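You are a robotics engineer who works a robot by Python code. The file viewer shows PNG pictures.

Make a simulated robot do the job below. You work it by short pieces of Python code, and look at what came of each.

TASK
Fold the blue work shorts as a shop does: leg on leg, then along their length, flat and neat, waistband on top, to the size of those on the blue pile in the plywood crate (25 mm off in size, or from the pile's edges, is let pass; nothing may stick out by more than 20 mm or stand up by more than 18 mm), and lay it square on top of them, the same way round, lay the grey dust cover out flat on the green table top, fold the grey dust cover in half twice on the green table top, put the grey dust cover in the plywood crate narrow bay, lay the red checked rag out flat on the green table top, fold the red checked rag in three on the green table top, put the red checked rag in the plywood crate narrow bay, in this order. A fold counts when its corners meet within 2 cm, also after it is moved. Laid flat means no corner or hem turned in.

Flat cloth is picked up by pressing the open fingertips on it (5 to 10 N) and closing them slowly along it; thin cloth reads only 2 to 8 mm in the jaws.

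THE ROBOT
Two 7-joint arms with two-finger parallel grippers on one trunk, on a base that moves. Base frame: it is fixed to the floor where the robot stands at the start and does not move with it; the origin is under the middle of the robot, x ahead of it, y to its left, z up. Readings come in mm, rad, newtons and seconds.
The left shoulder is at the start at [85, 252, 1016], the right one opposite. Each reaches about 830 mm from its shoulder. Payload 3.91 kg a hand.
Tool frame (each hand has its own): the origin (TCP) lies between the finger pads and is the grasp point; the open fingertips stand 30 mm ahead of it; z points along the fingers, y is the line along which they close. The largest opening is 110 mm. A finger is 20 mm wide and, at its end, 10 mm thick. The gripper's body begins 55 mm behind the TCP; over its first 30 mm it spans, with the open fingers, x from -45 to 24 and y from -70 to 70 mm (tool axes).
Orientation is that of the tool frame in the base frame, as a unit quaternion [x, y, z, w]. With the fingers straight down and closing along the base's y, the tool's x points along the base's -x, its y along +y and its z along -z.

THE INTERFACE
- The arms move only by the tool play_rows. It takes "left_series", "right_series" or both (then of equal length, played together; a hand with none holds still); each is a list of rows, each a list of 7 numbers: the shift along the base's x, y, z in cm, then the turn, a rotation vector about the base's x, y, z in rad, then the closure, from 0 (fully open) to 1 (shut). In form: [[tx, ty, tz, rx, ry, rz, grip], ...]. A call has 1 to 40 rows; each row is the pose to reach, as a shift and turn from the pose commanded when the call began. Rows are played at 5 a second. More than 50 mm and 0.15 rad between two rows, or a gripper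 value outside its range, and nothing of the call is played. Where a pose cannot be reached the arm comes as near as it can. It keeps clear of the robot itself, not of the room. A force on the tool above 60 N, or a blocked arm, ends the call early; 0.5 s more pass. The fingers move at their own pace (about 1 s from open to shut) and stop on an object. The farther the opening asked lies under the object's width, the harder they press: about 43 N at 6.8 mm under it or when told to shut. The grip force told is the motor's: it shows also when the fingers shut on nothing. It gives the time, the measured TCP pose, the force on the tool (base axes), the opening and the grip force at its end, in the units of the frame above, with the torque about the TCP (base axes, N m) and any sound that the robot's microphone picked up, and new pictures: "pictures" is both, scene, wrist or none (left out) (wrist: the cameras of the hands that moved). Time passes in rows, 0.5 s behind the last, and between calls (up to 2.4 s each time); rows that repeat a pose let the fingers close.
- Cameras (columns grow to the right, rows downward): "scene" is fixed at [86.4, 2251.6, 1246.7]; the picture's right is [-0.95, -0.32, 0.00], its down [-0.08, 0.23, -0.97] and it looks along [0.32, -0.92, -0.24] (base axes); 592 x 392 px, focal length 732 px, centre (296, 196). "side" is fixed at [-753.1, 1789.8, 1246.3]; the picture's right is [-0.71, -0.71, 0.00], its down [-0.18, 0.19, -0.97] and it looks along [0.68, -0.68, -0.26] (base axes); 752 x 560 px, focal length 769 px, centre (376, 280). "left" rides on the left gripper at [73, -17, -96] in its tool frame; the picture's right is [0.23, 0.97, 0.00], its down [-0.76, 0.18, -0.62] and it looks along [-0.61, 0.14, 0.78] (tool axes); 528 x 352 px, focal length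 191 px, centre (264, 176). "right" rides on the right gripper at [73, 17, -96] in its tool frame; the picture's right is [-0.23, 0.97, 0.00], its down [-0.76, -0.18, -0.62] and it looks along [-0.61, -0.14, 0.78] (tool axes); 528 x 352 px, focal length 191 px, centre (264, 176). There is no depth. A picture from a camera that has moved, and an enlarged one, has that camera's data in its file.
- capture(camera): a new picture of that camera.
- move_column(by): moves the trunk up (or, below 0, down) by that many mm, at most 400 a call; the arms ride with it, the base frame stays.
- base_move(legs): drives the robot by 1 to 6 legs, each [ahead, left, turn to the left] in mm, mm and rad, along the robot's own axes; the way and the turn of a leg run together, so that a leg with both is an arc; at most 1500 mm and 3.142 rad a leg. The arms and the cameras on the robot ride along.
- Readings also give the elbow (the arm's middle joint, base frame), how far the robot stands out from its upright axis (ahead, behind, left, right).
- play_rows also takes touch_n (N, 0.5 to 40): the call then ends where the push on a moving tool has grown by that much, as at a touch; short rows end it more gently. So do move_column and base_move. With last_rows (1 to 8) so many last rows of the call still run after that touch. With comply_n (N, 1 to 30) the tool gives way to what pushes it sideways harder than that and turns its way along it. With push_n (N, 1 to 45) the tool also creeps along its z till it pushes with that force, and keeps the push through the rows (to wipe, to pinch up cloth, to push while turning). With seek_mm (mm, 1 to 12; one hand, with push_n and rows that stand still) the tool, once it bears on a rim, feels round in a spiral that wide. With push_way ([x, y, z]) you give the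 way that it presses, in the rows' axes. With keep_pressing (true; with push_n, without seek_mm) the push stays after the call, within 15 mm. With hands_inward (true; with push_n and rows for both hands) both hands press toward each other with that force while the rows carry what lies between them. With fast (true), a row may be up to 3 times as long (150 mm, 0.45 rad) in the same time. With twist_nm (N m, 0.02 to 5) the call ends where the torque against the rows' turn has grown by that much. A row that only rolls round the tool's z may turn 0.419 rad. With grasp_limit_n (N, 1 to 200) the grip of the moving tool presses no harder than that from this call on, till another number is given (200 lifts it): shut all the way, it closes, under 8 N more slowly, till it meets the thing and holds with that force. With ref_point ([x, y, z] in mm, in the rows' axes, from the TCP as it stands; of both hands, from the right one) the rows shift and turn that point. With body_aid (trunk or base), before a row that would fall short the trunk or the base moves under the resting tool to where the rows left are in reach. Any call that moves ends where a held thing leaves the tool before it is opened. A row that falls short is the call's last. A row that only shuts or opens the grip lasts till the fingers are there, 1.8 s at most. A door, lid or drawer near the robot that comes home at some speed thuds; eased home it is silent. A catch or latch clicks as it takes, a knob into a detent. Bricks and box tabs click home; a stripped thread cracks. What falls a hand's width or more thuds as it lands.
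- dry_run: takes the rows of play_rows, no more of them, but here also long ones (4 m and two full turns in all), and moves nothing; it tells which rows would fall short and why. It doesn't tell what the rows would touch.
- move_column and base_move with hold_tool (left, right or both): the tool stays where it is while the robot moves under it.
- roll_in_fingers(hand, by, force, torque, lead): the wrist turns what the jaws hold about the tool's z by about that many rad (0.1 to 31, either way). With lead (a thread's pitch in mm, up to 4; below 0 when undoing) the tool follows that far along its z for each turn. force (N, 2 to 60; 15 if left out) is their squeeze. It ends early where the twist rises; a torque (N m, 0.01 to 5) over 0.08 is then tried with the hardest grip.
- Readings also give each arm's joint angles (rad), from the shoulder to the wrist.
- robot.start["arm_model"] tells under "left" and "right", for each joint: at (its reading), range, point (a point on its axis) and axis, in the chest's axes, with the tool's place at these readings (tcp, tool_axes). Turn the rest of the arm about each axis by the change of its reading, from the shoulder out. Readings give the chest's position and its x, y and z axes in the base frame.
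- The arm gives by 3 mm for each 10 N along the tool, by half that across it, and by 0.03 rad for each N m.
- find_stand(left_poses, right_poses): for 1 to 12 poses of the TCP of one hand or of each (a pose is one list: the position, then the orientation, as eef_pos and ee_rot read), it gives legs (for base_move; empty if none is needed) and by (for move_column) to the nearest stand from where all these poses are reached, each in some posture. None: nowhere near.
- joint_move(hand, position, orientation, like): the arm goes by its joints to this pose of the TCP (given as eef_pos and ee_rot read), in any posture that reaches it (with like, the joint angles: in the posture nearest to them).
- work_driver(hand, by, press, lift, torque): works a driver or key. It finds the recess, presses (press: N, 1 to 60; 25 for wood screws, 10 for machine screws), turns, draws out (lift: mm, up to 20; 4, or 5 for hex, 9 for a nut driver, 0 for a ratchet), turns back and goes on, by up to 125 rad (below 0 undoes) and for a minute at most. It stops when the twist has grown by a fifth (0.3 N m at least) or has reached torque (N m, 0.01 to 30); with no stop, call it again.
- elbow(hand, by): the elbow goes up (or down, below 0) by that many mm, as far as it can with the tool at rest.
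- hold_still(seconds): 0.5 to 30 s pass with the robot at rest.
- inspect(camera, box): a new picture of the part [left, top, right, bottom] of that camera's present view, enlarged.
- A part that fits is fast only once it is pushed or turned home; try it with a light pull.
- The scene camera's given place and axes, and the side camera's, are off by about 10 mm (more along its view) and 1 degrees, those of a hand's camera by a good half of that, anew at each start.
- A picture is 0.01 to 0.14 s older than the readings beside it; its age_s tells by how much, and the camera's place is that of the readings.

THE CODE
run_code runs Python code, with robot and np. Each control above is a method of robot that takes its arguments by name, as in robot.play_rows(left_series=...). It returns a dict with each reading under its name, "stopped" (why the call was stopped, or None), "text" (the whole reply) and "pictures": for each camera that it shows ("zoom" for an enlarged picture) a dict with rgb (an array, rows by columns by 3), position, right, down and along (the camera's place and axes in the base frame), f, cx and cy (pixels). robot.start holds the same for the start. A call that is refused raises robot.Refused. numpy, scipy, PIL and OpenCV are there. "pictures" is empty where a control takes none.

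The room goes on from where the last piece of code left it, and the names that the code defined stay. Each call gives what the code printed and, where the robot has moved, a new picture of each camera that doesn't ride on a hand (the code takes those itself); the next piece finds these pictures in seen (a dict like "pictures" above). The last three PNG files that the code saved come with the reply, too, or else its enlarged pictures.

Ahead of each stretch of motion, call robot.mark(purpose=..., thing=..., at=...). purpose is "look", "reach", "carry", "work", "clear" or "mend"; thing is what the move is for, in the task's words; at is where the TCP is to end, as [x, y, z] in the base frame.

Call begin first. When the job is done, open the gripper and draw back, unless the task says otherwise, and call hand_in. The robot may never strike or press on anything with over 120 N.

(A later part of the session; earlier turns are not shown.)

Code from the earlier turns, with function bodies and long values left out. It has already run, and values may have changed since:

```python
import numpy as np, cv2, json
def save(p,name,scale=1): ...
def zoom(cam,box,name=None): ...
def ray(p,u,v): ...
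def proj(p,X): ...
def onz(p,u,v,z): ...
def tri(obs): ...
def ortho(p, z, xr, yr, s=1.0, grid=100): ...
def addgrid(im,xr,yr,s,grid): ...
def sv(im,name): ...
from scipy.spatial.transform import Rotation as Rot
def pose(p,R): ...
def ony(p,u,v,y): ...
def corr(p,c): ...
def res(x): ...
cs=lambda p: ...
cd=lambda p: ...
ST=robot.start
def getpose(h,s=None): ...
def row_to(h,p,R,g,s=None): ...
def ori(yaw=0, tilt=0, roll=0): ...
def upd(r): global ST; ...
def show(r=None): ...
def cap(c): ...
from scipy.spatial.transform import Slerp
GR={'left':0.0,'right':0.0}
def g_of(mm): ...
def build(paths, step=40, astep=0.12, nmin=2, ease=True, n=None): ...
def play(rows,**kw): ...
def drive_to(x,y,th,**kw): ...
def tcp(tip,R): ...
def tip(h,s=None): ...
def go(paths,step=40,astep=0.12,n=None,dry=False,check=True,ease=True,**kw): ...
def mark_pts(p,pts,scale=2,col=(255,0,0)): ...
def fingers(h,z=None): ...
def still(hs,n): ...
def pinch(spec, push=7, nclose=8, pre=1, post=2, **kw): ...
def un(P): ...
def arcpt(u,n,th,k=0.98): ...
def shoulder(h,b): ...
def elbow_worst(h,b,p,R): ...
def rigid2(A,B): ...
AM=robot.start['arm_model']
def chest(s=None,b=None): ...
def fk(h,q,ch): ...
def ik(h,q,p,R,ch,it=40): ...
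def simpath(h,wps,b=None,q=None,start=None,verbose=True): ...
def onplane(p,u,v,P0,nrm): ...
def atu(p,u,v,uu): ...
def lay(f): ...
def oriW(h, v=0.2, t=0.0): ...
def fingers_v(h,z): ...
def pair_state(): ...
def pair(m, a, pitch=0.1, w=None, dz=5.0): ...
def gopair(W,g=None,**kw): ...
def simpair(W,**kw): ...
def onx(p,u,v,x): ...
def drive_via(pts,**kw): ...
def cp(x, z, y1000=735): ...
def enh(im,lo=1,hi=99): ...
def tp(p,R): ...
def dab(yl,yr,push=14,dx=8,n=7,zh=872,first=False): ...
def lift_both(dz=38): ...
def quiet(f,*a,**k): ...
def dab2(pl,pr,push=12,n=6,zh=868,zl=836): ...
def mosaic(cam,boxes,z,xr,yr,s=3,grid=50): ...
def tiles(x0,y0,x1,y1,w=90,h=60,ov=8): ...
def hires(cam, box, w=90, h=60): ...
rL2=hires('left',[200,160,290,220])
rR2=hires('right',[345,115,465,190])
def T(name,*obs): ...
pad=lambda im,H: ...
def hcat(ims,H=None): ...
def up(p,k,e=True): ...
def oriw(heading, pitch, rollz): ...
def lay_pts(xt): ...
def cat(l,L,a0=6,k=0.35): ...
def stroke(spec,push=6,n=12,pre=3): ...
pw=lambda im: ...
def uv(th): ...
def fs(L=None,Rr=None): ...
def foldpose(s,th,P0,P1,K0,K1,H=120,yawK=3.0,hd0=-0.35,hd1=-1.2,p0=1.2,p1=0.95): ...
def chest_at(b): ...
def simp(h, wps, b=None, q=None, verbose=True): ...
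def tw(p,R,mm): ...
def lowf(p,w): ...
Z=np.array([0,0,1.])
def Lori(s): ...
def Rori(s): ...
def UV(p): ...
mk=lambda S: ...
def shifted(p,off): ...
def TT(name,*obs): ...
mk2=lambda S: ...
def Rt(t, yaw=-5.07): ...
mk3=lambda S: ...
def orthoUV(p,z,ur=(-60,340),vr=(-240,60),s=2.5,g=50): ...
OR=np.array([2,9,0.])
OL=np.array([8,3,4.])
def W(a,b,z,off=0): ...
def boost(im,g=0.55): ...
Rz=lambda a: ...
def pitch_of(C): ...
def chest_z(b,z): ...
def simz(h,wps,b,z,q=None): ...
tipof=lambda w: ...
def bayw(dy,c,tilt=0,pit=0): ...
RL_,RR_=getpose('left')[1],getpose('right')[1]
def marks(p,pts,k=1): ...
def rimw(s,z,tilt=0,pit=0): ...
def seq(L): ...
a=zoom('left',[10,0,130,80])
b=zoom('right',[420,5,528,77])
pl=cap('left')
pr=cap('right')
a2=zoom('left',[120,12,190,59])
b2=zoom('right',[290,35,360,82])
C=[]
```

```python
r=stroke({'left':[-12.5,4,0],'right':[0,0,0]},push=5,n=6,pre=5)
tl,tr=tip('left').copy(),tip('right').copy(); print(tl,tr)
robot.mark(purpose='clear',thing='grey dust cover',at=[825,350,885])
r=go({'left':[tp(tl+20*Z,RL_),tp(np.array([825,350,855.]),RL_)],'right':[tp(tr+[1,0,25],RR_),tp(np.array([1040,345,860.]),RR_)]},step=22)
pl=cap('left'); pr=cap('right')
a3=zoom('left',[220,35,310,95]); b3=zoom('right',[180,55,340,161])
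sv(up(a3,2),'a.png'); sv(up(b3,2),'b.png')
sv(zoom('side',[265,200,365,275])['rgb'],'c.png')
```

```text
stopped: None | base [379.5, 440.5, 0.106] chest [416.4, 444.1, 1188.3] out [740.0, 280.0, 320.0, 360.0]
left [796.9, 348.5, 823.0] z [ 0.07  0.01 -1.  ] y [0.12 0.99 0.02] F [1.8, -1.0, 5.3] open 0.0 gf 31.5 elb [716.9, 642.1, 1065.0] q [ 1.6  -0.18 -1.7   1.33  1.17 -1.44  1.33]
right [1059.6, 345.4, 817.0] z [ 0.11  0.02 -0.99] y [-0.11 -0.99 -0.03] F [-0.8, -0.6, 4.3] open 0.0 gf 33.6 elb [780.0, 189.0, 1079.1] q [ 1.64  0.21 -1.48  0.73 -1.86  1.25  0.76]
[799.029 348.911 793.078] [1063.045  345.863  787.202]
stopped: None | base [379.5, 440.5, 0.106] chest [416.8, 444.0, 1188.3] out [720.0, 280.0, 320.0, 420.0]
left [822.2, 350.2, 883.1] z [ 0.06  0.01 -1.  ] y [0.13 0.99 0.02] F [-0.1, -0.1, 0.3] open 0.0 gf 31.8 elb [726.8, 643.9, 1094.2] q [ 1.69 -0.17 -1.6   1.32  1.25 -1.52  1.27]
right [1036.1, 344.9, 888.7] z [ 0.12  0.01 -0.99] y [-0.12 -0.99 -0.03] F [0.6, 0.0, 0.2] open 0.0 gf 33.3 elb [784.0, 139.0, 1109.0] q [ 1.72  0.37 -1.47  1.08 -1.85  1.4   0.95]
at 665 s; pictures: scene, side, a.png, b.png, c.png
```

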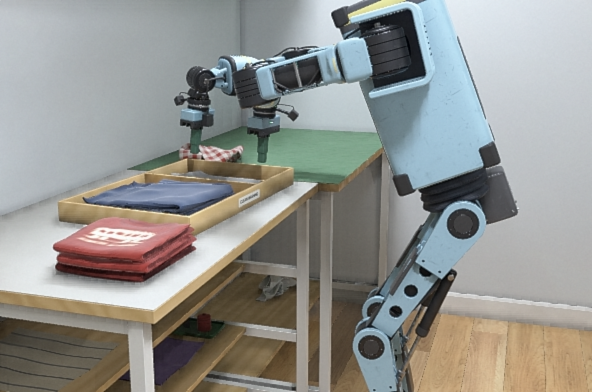

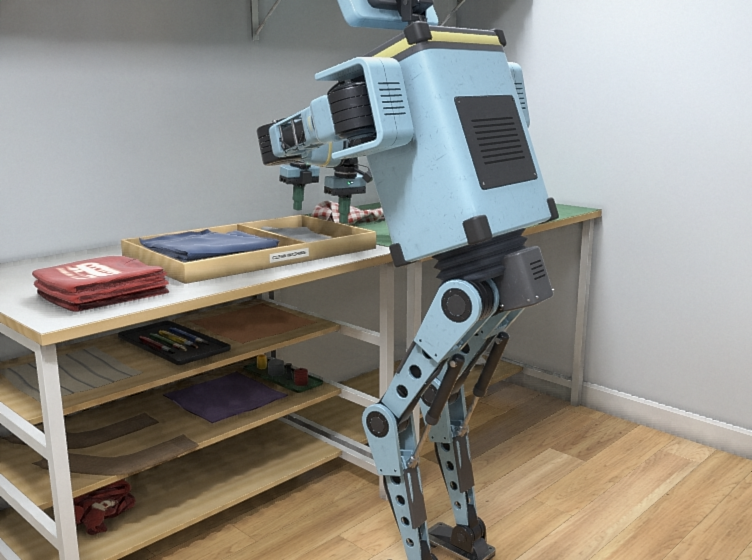

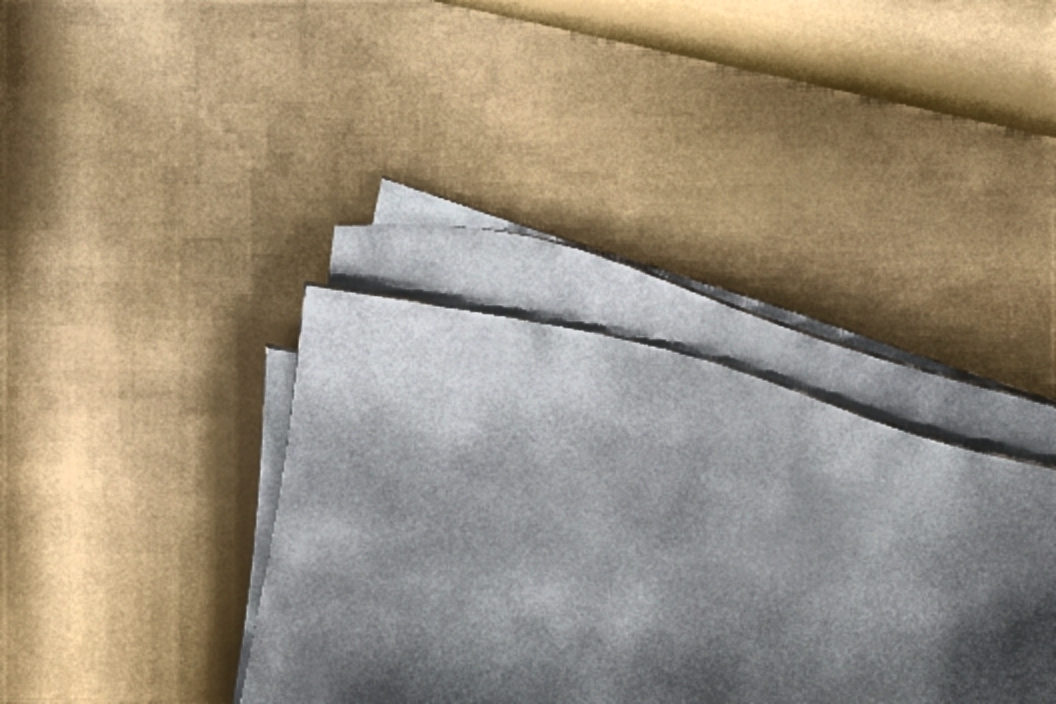

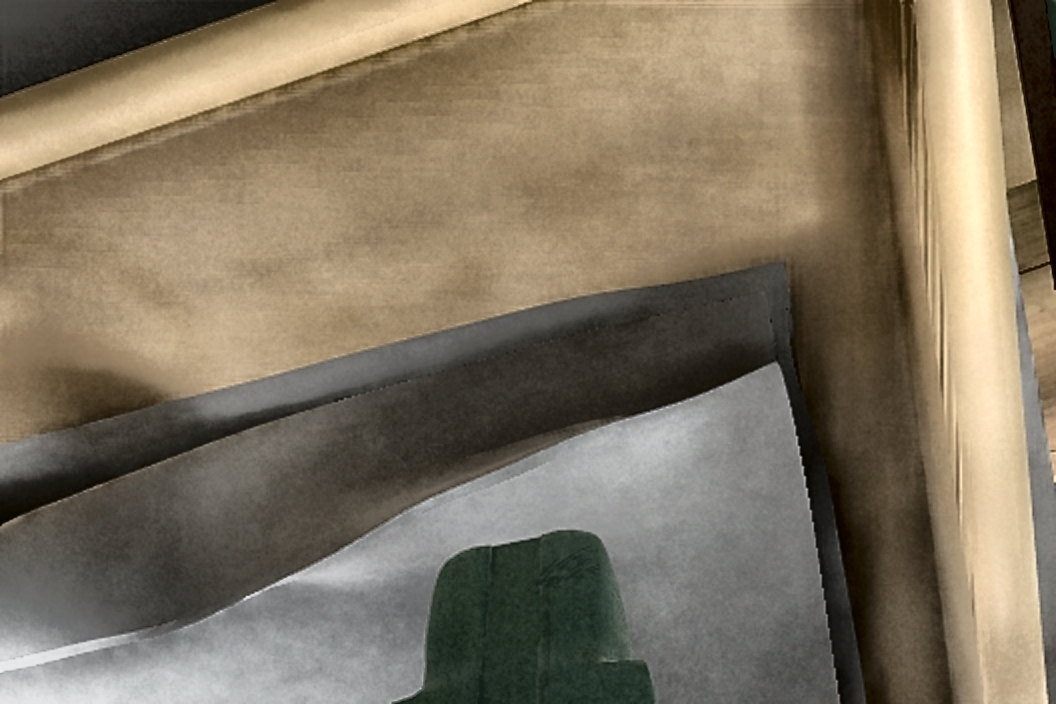

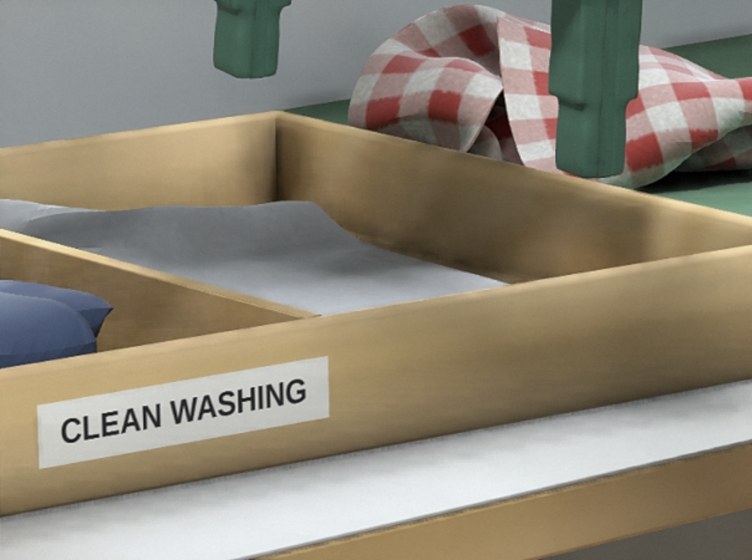

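```python
C=[onz(a3,u_/2,v_/2,z) for (u_,v_),z in [((383,178),786),((334,226),787),((266,347),792),((306,285),794)]]
print(np.round(C,1)); print([[round(float(np.linalg.norm(p-q)),1) for q in C] for p in C])
print([onz(b3,u_/2,v_/2,z).round(0) for u_,v_,z in [(785,263,781),(768,290,783),(778,362,798)]])
sv(up(zoom('right',[330,0,528,180]),2),'a.png')
sv(zoom('scene',[170,135,260,175])['rgb'],'b.png'); sv(zoom('side',[300,185,400,235])['rgb'],'c.png')
```

```text
[[772.1 335.9 786. ]
 [775.2 332.6 787. ]
 [782.2 328.4 792. ]
 [777.7 331.2 794. ]]
[[0.0, 4.6, 14.0, 10.8], [4.6, 0.0, 9.6, 7.6], [14.0, 9.6, 0.0, 5.7], [10.8, 7.6, 5.7, 0.0]]
[array([1054.,  307.,  781.]), array([1051.,  310.,  783.]), array([1044.,  312.,  798.])]
at 665 s; pictures: a.png, b.png, c.png
```

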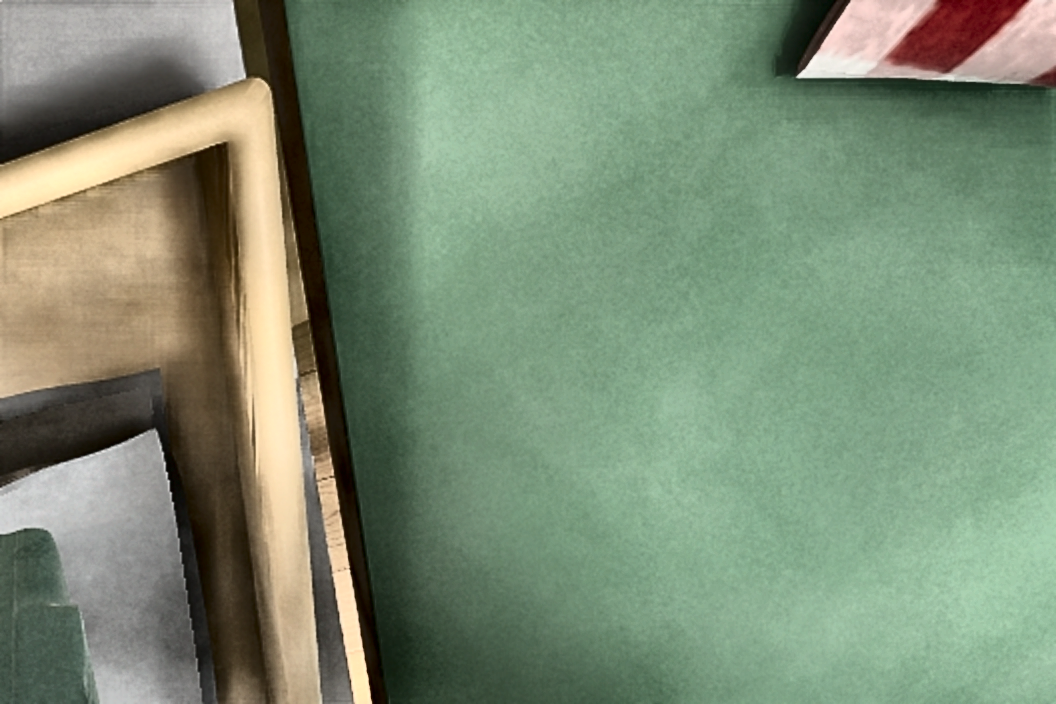

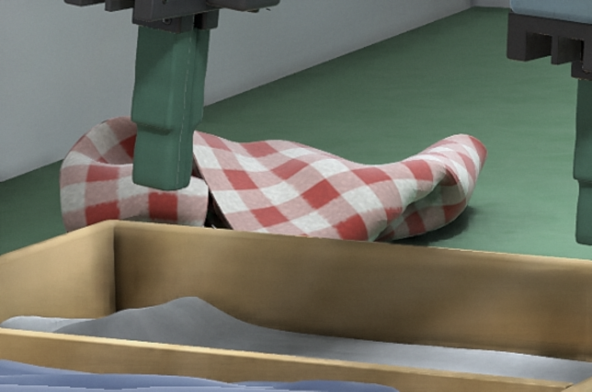

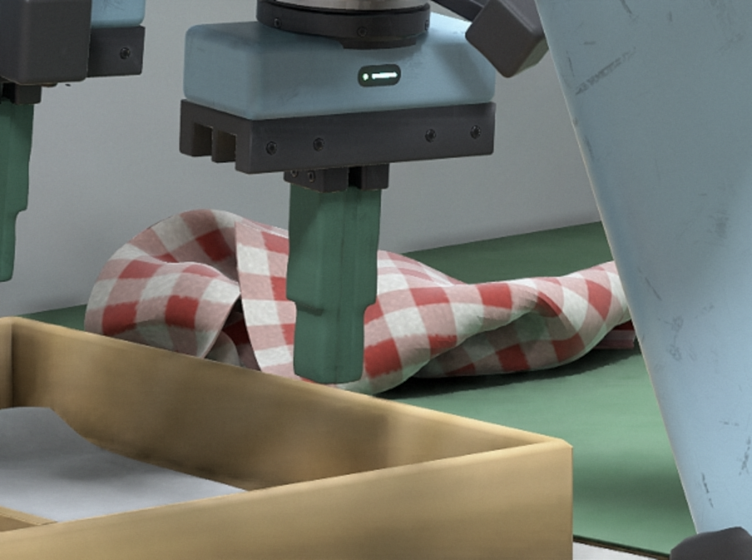

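```python
print(rR2['position'],rL2['position'],rR2['rgb'].shape,rL2['rgb'].shape)
def upr(p,k): return cv2.resize(p['rgb'],None,fx=k,fy=k,interpolation=cv2.INTER_CUBIC)
k1=1056/rR2['rgb'].shape[1]; k2=1056/rL2['rgb'].shape[1]
sv(upr(rR2,k1),'a.png'); sv(upr(rL2,k2),'b.png')
sv(hcat([ortho(rL2,790,(960,1320),(-130,240),2,grid=50),ortho(rR2,790,(960,1320),(-130,240),2,grid=50)]),'c.png')
```

```text
[ 681.7 -197.8 1148.2] [ 681.3   77.9 1150.6] (439, 704, 3) (352, 528, 3)
at 665 s; pictures: a.png, b.png, c.png
```

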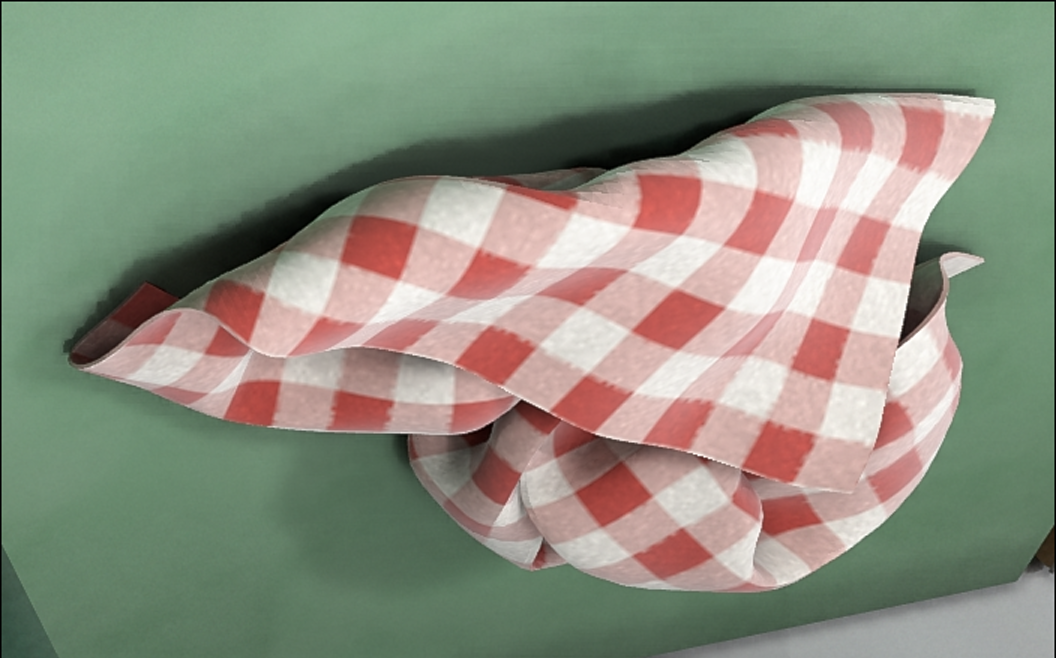

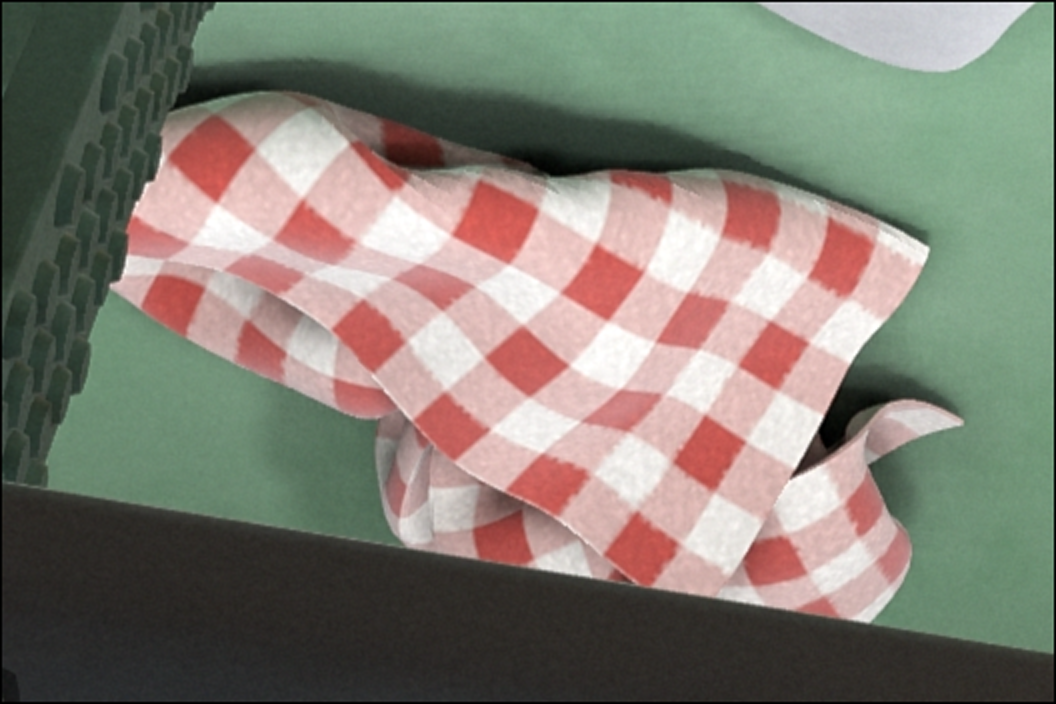

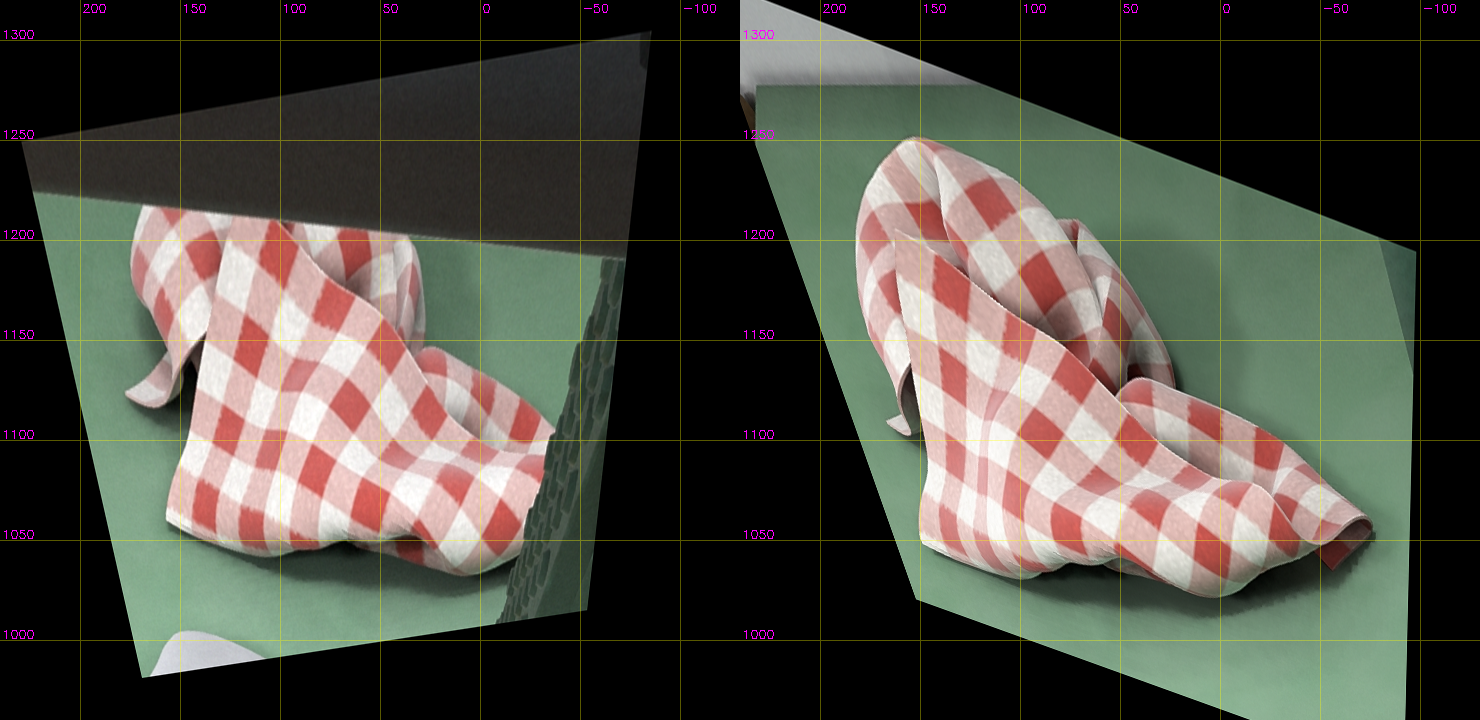

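```python
zs=cd(zoom('side',[305,194,365,238])); zc=cs(zoom('scene',[175,136,235,176]))
sv(upr(zs,1.4),'a.png'); sv(upr(zc,1.75),'b.png')
```

```text
at 665 s; pictures: a.png, b.png
```

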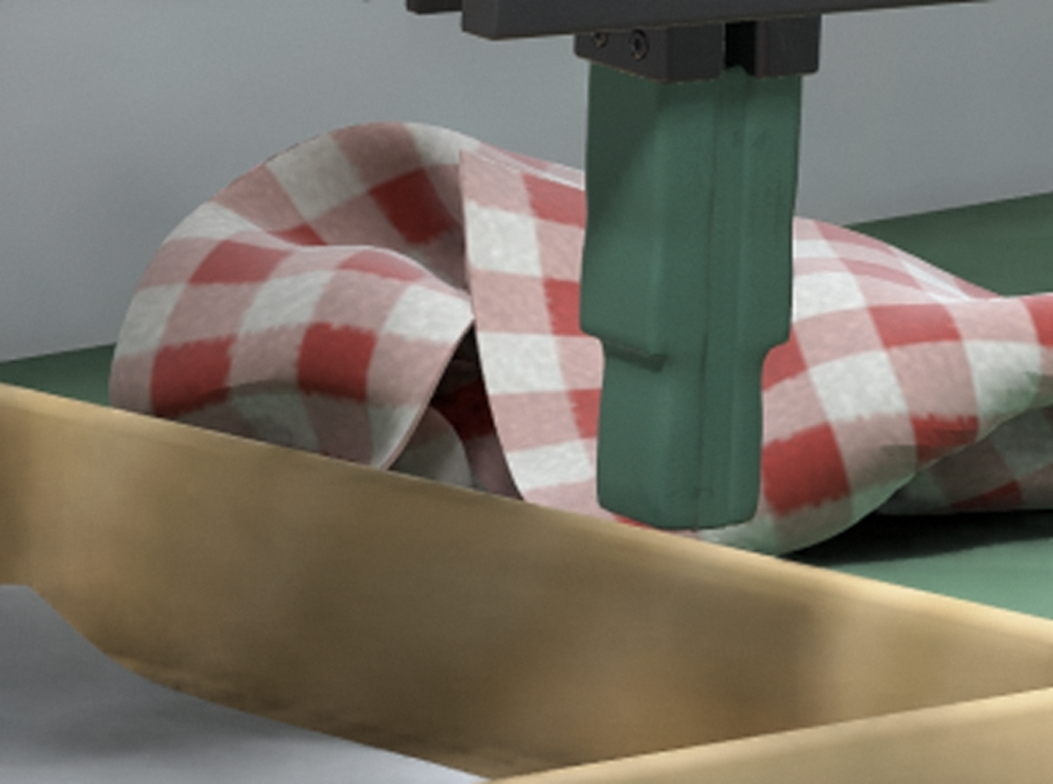

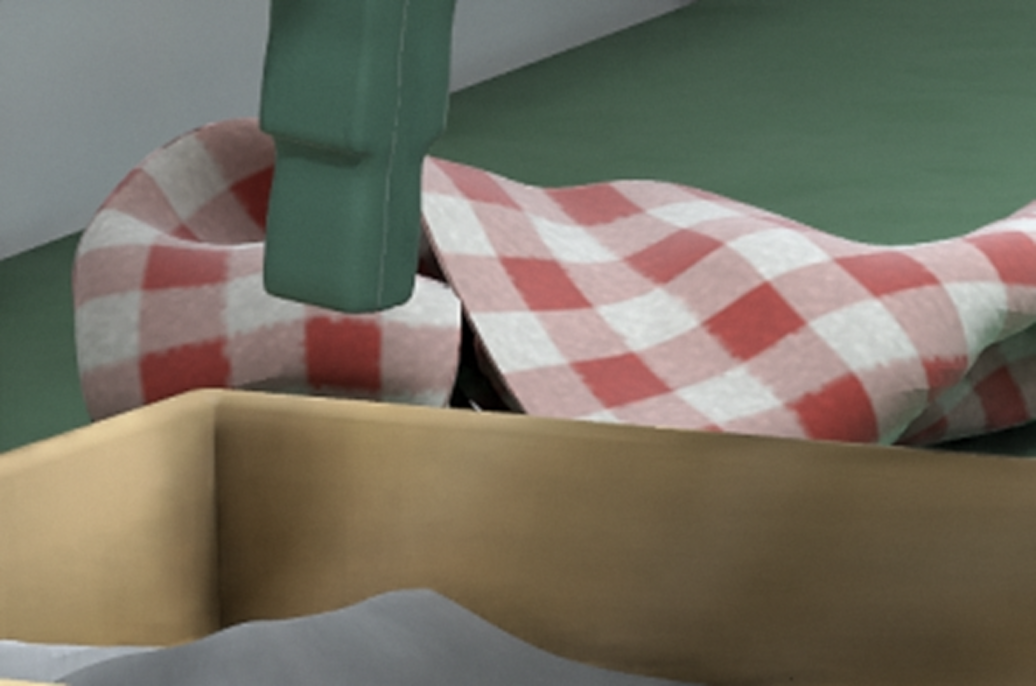

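```python
Rr_=shifted(rR2,OR); Ll_=shifted(rL2,OL)
T('C1',(zs,1.4,463,148),(Rr_,k1,853,492))
T('C1',(zs,1.4,463,148),(Rr_,k1,853,492),(zc,1.75,413,148))
# check crossings near the corner
T('H1 1st white start',(zs,1.4,466,208),(Rr_,k1,872,447),(Ll_,k2,740,570))
T('H1 1st white end',(zs,1.4,468,267),(Rr_,k1,883,398),(Ll_,k2,762,516))
T('H1 2nd white start',(zs,1.4,476,333),(Rr_,k1,895,357),(Ll_,k2,792,468))
T('H1 2nd white end',(zs,1.4,485,390),(Rr_,k1,900,322),(Ll_,k2,815,422))
T('red on H2',(zs,1.4,558,200),(Rr_,k1,780,452),(zc,1.75,462,182),(Ll_,k2,643,549))
T('red2 on H2',(Rr_,k1,682,423),(zc,1.75,585,203),(Ll_,k2,548,482))
T('red3 on H2',(Rr_,k1,590,398),(Ll_,k2,450,425))
T('red4 on H2',(Rr_,k1,495,360),(Ll_,k2,367,335))
T('H1 fold',(Rr_,k1,995,100),(Ll_,k2,928,249))
T('C3',(Rr_,k1,985,260),(Ll_,k2,963,422))
T('red mid',(Rr_,k1,680,325),(Ll_,k2,528,360),(zc,1.75,670,255))
T('red mid2',(Rr_,k1,820,345),(Ll_,k2,708,455),(zc,1.75,545,283))
```

```text
C1 (array([1136.8,  108. ,  840.4]), [4.2, 4.2])
C1 (array([1134.3,  107.3,  841.6]), [5.0, 4.1, 2.3])
H1 1st white start (array([1127.9,  117.1,  831. ]), [3.8, 3.8, 3.1])
H1 1st white end (array([1120.2,  122.4,  821. ]), [4.4, 3.1, 2.8])
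H1 2nd white start (array([1113. ,  128.2,  811.4]), [3.0, 2.4, 3.3])
H1 2nd white end (array([1106.7,  132.4,  802.6]), [2.2, 3.0, 4.4])
red on H2 (array([1125.9,   94.5,  830.7]), [3.7, 5.4, 4.0, 3.0])
red2 on H2 (array([1111.3,   69.7,  822.6]), [3.7, 4.8, 1.9])
red3 on H2 (array([1099.1,   46.3,  814.1]), [1.6, 1.6])
red4 on H2 (array([1084.6,   24.7,  803. ]), [0.2, 0.2])
H1 fold (array([1064.1,  156.4,  774. ]), [0.8, 0.8])
C3 (array([1131.4,  178.3,  771.2]), [1.2, 1.2])
red mid (array([1088.4,   67. ,  809.9]), [5.7, 6.8, 11.1])
red mid2 (array([1103.4,  106.7,  814.1]), [4.6, 1.8, 4.2])
at 665 s; pictures: none, as the robot has not moved
```

```python
C1=np.array([1134.3,107.3,841.6])
b_now=np.array(ST['robot x, y, heading'],float)
def rebase(p,R,b1,b0):
    Q=Rot.from_rotvec([0,0,b0[2]-b1[2]]); return Q.apply(np.array(p,float)-[b1[0],b1[1],0])+[b0[0],b0[1],0],Q*R
for b1 in [(520,-90,0.15),(530,-100,0.05),(540,-100,0.0),(535,-100,0.1)]:
    for pit in (0.1,0.25):
        Rg=oriw(0,pit,-1.86)
        pL,RLp=rebase([1090,110,935],Rg,b1,b_now)
        q=simp('left',[(pL,RLp)],verbose=False)
        r_=simz('left',[(np.array([1090,110,935.]),Rg),(C1+OL+[-10,-10,-20],Rg),(np.array([1000,80,1050.]),oriw(0,0.1,-1.57)),(np.array([900,40,1200.]),oriw(0,0.3,-1.57))],b1,1189,q=q)
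        print(b1,pit,np.round(r_[:3],2),r_[3].round(0)[1],r_[4].round(2), 'leg dist',np.hypot(b1[0]-647,b1[1]-232).round())
print(AM['left']['range'])
```

```text
(520, -90, 0.15) 0.1 [0.2 6.  0.1] [ 847.  248. 1110.] [ 2.37  0.46 -1.27  1.98  1.82 -1.8  -0.14] leg dist 346.0
(520, -90, 0.15) 0.25 [0.24 6.   0.08] [ 839.  280. 1117.] [ 2.41  0.47 -1.32  1.98  1.84 -1.76 -0.15] leg dist 346.0
(530, -100, 0.05) 0.1 [0.19 6.   0.08] [ 869.  280. 1115.] [ 2.41  0.61 -1.27  2.1   1.88 -1.82 -0.06] leg dist 352.0
(530, -100, 0.05) 0.25 [0.23 6.   0.1 ] [ 861.  303. 1124.] [ 2.45  0.62 -1.32  2.1   1.9  -1.78 -0.07] leg dist 352.0
(540, -100, 0.0) 0.1 [0.18 6.   0.09] [ 884.  297. 1118.] [ 2.43  0.66 -1.26  2.17  1.93 -1.83  0.  ] leg dist 349.0
(540, -100, 0.0) 0.25 [0.22 6.   0.12] [ 876.  316. 1127.] [ 2.48  0.67 -1.32  2.17  1.94 -1.79 -0.01] leg dist 349.0
(535, -100, 0.1) 0.1 [0.2  6.   0.08] [ 864.  274. 1113.] [ 2.4   0.56 -1.26  2.08  1.87 -1.81 -0.08] leg dist 350.0
(535, -100, 0.1) 0.25 [0.24 6.   0.1 ] [ 856.  298. 1122.] [ 2.44  0.57 -1.31  2.08  1.89 -1.77 -0.1 ] leg dist 350.0
[[-1.15192, 2.96706], [-0.40143, 2.56563], [-2.56563, 2.56563], [0.03491, 2.51327], [-2.86234, 2.86234], [-2.00713, 2.00713], [-3.00197, 3.00197]]
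at 665 s; pictures: none, as the robot has not moved
```

```python
b1=(475,-65,0.1)
Rg=oriw(0,0.25,-1.86)
pL,RLp=rebase([1070,110,935],Rg,b1,b_now)
pR,RRp=rebase([900,-190,960],oriw(0.3,0.15,-1.57),b1,b_now)
q=simp('left',[(pL,RLp)]); qr=simp('right',[(pR,RRp)])
r_=simz('left',[(np.array([1070,110,935.]),Rg),(C1+OL+[-10,-10,-20],Rg)],b1,1189,q=q); print(np.round(r_[:3],2),r_[4].round(2))
print(pL,pR)
Rm=Slerp([0,1],Rot.concatenate([RR_,RRp]))(0.4); Lm=Slerp([0,1],Rot.concatenate([RL_,RLp]))(0.4)
paths={'left':[tw(np.array([850,480,915.]),Lm,20),tw(pL,RLp,45)],'right':[tw(np.array([960,320,925.]),Rm,20),tw(pR,RRp,50)]}
print(go(paths,dry=True))
route=[(335,350,0.1),(305,230,0.1),(325,90,0.1),(385,-10,0.1),b1]
P=np.array([b_now[:2]]+[p[:2] for p in route]); tt=np.linspace(0,1,30)[:,None]
print([min(np.linalg.norm(P[i]+tt*(P[i+1]-P[i])-L_,axis=1).min() for L_ in ([647,232],[700,280])).round() for i in range(len(P)-1)])
```

```text
left q [ 1.94  0.43 -1.65  1.46  1.37 -1.34 -0.91] margin 0.29 j2 err 0 elbow [ 708.  843. 1175.] min y 663 z 1103
  right q [ 1.9   0.81 -1.52  2.25 -1.74  1.55 -0.04] margin 0.26 j4 err 0 elbow [ 735.    2. 1168.] min y 2 z 1113
[0.35 4.   0.11] [ 1.76  0.18 -1.68  0.9   1.34 -1.14 -1.17]
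[973.439 619.067 935.   ] [805.242 318.052 960.   ]
DRY 17 every row is in reach
True
[np.float64(332.0), np.float64(331.0), np.float64(339.0), np.float64(349.0), np.float64(343.0)]
at 665 s; pictures: scene, side
```

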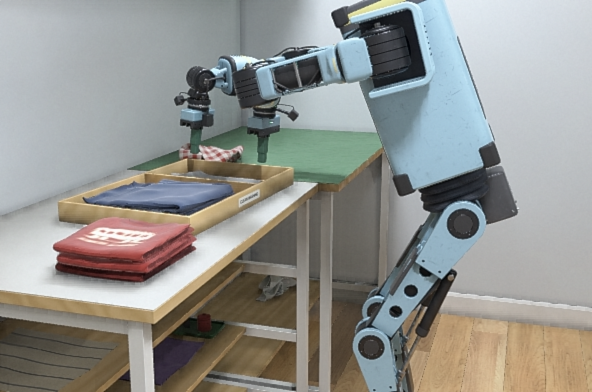

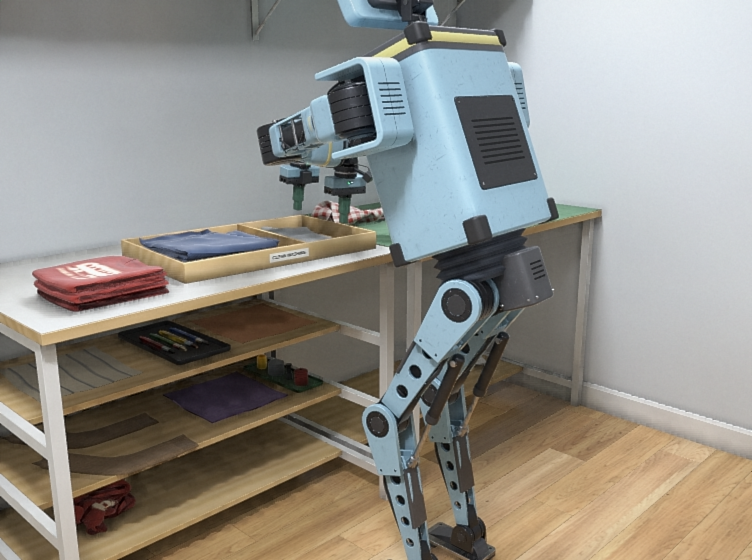

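```python
robot.mark(purpose='reach',thing='red checked rag',at=[1125,100,852])
r=go(paths)
r=drive_via([(333,350,0.1),(302,230,0.1),(325,90,0.1),(385,-10,0.1),b1])
pl=cap('left'); pr=cap('right')
sv(upr(pl,2),'a.png'); print(tip('left'),tip('right'))
zs=cd(zoom('side',[305,190,400,240])); zc=cs(zoom('scene',[170,130,255,175]))
sv(upr(zs,1.4),'b.png'); sv(upr(zc,1.75),'c.png')
```

```text
stopped: None | base [379.6, 440.5, 0.106] chest [416.6, 444.2, 1188.7] out [640.0, 280.0, 440.0, 540.0]
left [966.3, 619.4, 963.8] z [ 0.25 -0.   -0.97] y [ 0.93 -0.28  0.24] F [-0.1, -0.6, 0.5] open 45.4 gf 0.0 elb [707.9, 843.8, 1174.0] q [ 1.94  0.44 -1.65  1.46  1.36 -1.33 -0.9 ]
right [800.8, 315.9, 989.2] z [ 0.14  0.04 -0.99] y [0.99 0.   0.14] F [0.2, -0.1, 0.3] open 49.7 gf 0.0 elb [733.9, 2.2, 1163.1] q [ 1.87  0.82 -1.49  2.25 -1.74  1.57 -0.04]
stopped: None | base [483.6, -57.6, 0.101] chest [514.0, -56.3, 1188.4] out [640.0, 280.0, 440.0, 540.0]
left [1064.5, 115.7, 963.5] z [ 0.25 -0.   -0.97] y [ 0.93 -0.28  0.24] F [0.1, -0.4, 0.3] open 45.4 gf 0.2 elb [807.1, 342.0, 1173.9] q [ 1.94  0.44 -1.65  1.46  1.36 -1.33 -0.9 ]
right [898.3, -186.3, 988.4] z [ 0.14  0.04 -0.99] y [ 0.99 -0.    0.14] F [0.5, -0.2, 0.3] open 49.7 gf 0.1 elb [828.0, -498.9, 1162.0] q [ 1.87  0.81 -1.49  2.25 -1.75  1.57 -0.04]
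[1072.104  115.684  934.48 ] [ 902.616 -185.031  958.739]
at 675 s; pictures: scene, side, a.png, b.png, c.png
```

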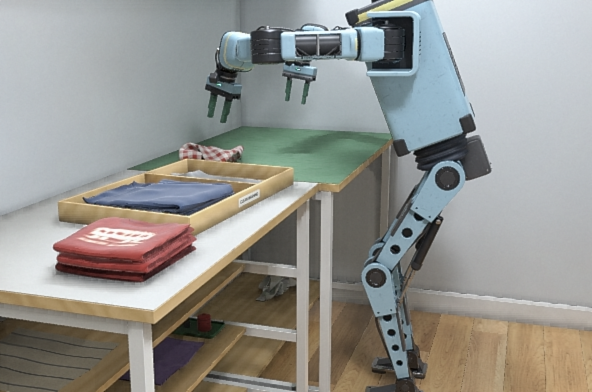

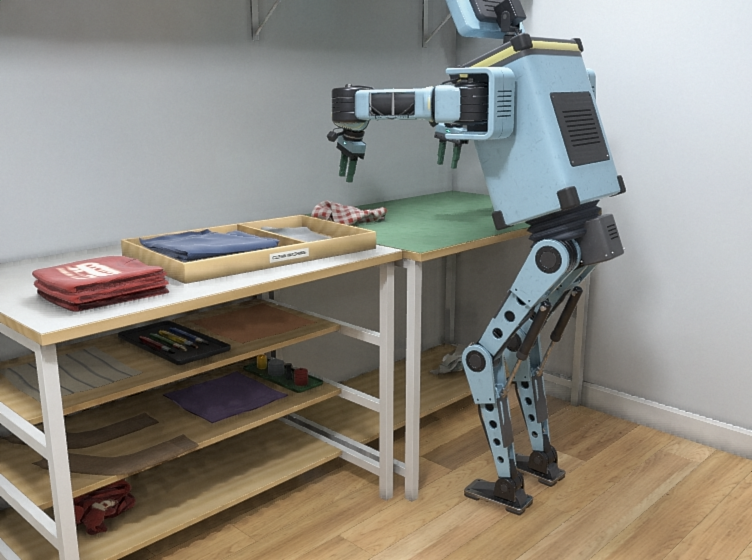

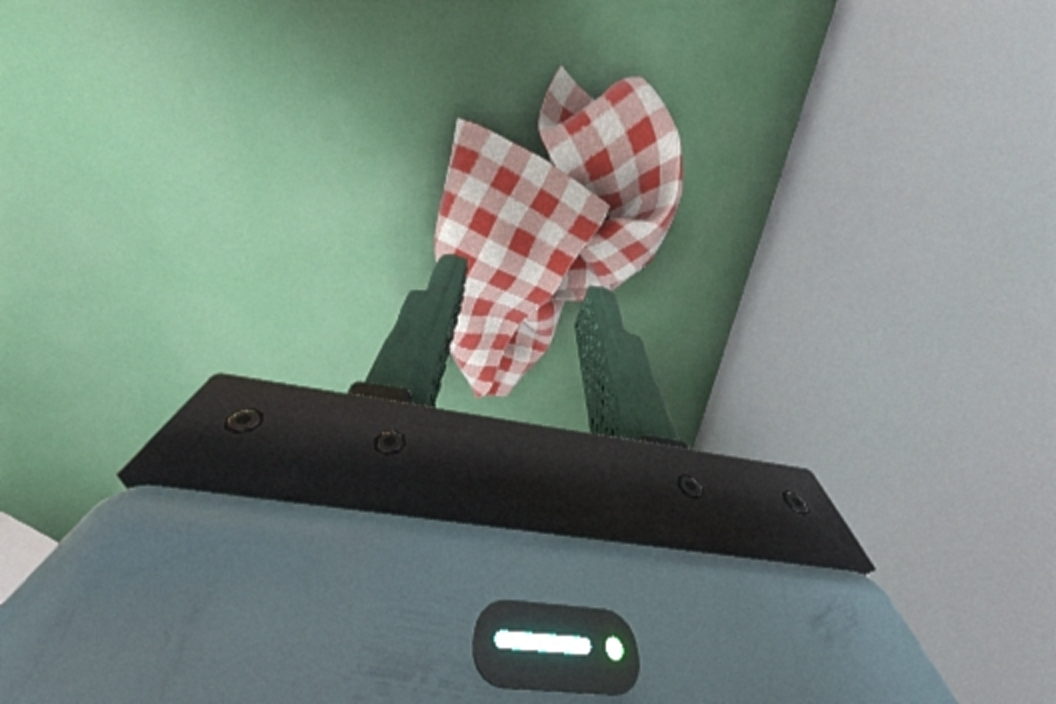

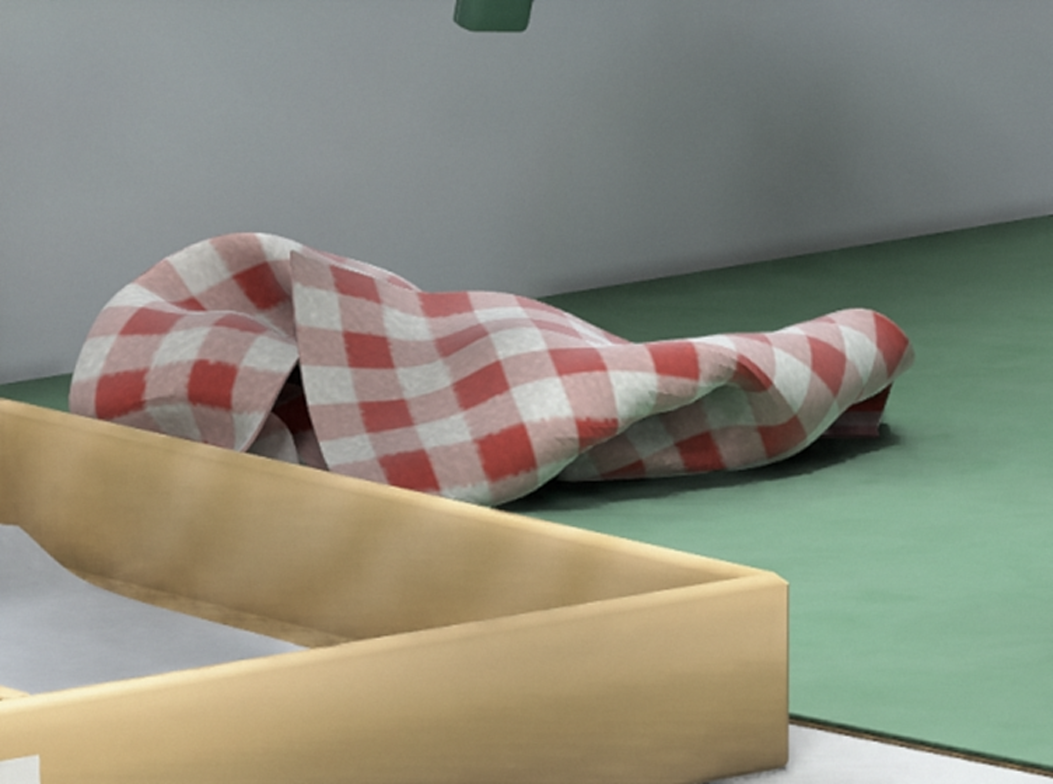

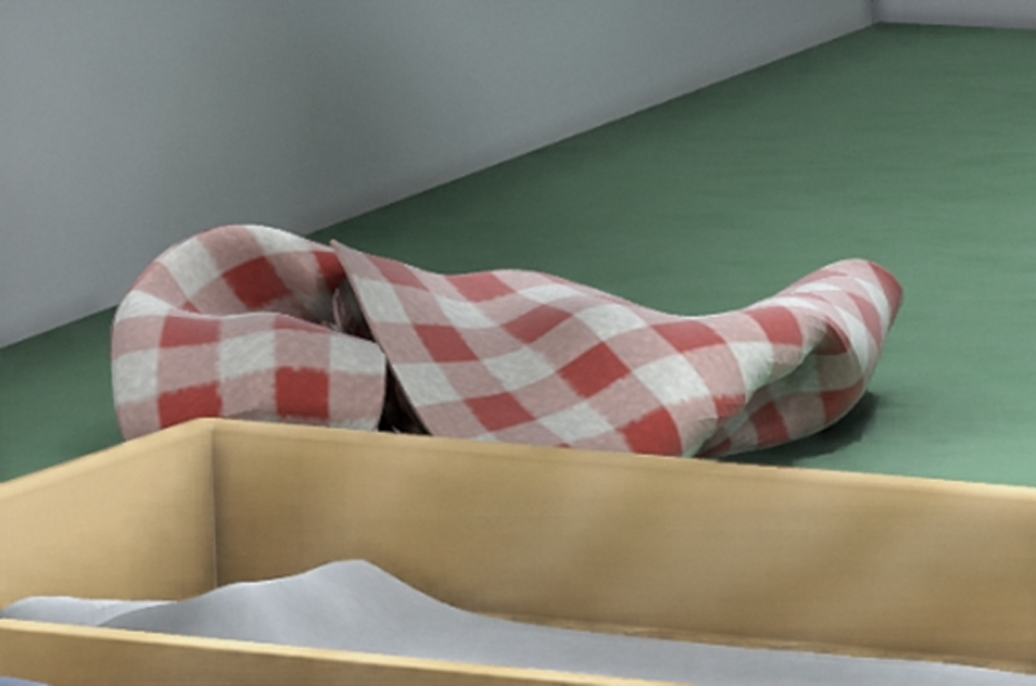

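```python
zl=zoom('left',[255,60,350,160]); k=704/zl['rgb'].shape[0]
sv(upr(zl,k),'a.png'); print(k,zl['rgb'].shape)
Lp=shifted(pl,OL)
T('C1',(zs,1.4,291,250),(zc,1.75,331,240),(Lp,2,610,207))
T('C1 fixed',(zs,1.4,291,250),(zc,1.75,331,240))
T('red behind',(zs,1.4,262,285),(zc,1.75,258,285))
print(onz(pl,305,103.5,845))
```

```text
2.0 (352, 528, 3)
C1 (array([1135.8,  112.2,  844.7]), [0.3, 0.3, 0.0])
C1 fixed (array([1135.8,  112.1,  844.7]), [0.3, 0.3])
red behind (array([1164.6,   98.4,  828.9]), [0.0, 0.0])
[1145.533  113.807  845.   ]
at 675 s; pictures: a.png
```

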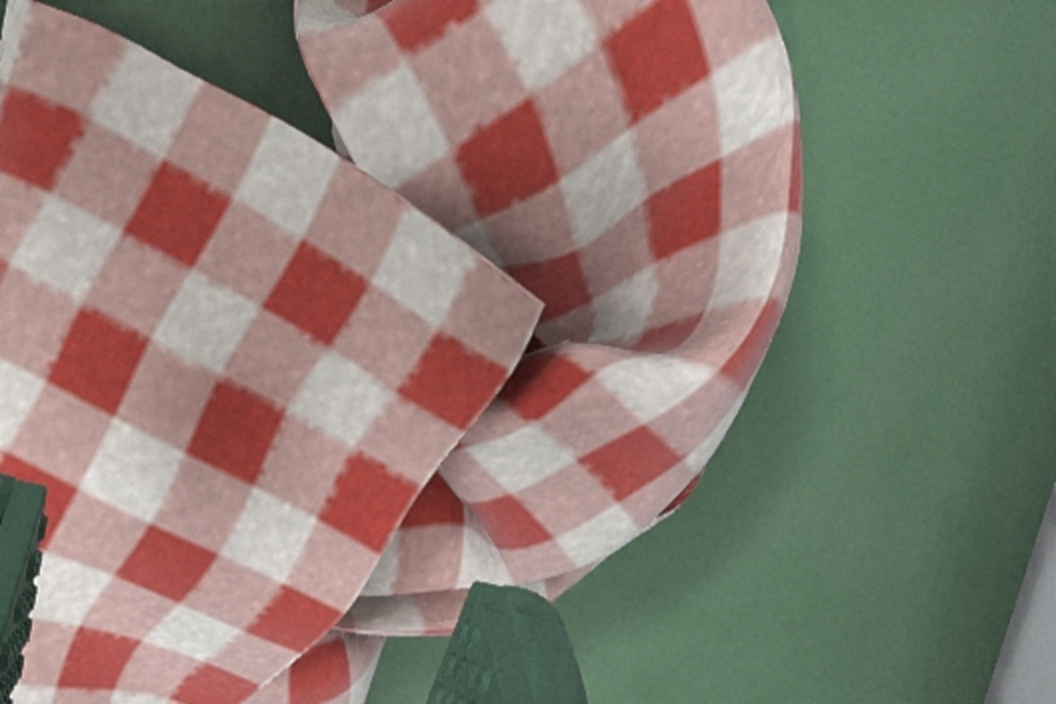

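```python
Rg=oriw(0,0.25,-1.7); g=np.array([1138,118.5,830.])
robot.mark(purpose='reach',thing='red checked rag',at=[float(x) for x in tcp(g,Rg)])
r=go({'left':[tw(g+[-10,0,48],Rg,36),tw(g,Rg,36)]},step=22)
sv(upr(zoom('left',[190,60,340,160]),2),'a.png')
g0=GR['left']; play({'left_series':[[0,0,0,0,0,0,g0+(1-g0)*f] for f in (0.25,0.5,0.75,1,1)]}); show()
sv(upr(zoom('left',[190,60,340,160]),2),'b.png'); sv(upr(zoom('scene',[170,130,235,175]),1.5),'c.png')
```

```text
stopped: None | base [483.9, -57.8, 0.101] chest [513.6, -55.9, 1188.5] out [710.0, 280.0, 370.0, 540.0]
left [1130.4, 118.5, 859.7] z [ 0.25 -0.   -0.97] y [ 0.96 -0.13  0.25] F [0.1, -0.1, 0.0] open 36.4 gf 0.1 elb [823.9, 272.0, 1109.9] q [ 1.74  0.22 -1.64  0.94  1.31 -1.16 -1.02]
right [898.1, -185.9, 988.9] z [ 0.14  0.04 -0.99] y [ 0.99 -0.    0.14] F [0.0, -0.1, 0.2] open 49.7 gf 0.2 elb [828.9, -498.9, 1163.0] q [ 1.87  0.81 -1.49  2.25 -1.75  1.57 -0.04]
stopped: None | base [483.8, -57.8, 0.101] chest [513.6, -55.9, 1188.5] out [710.0, 280.0, 370.0, 540.0]
left [1130.3, 118.5, 859.7] z [ 0.25 -0.   -0.97] y [ 0.96 -0.13  0.25] F [0.0, -0.2, 0.0] open 2.9 gf 18.4 elb [823.9, 272.0, 1109.9] q [ 1.74  0.22 -1.64  0.94  1.31 -1.16 -1.02]
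right [898.0, -186.0, 988.8] z [ 0.14  0.04 -0.99] y [ 0.99 -0.    0.14] F [-0.1, -0.2, 0.0] open 49.7 gf 0.0 elb [829.0, -499.0, 1162.2] q [ 1.87  0.81 -1.49  2.25 -1.75  1.57 -0.04]
at 684 s; pictures: scene, side, a.png, b.png, c.png
```

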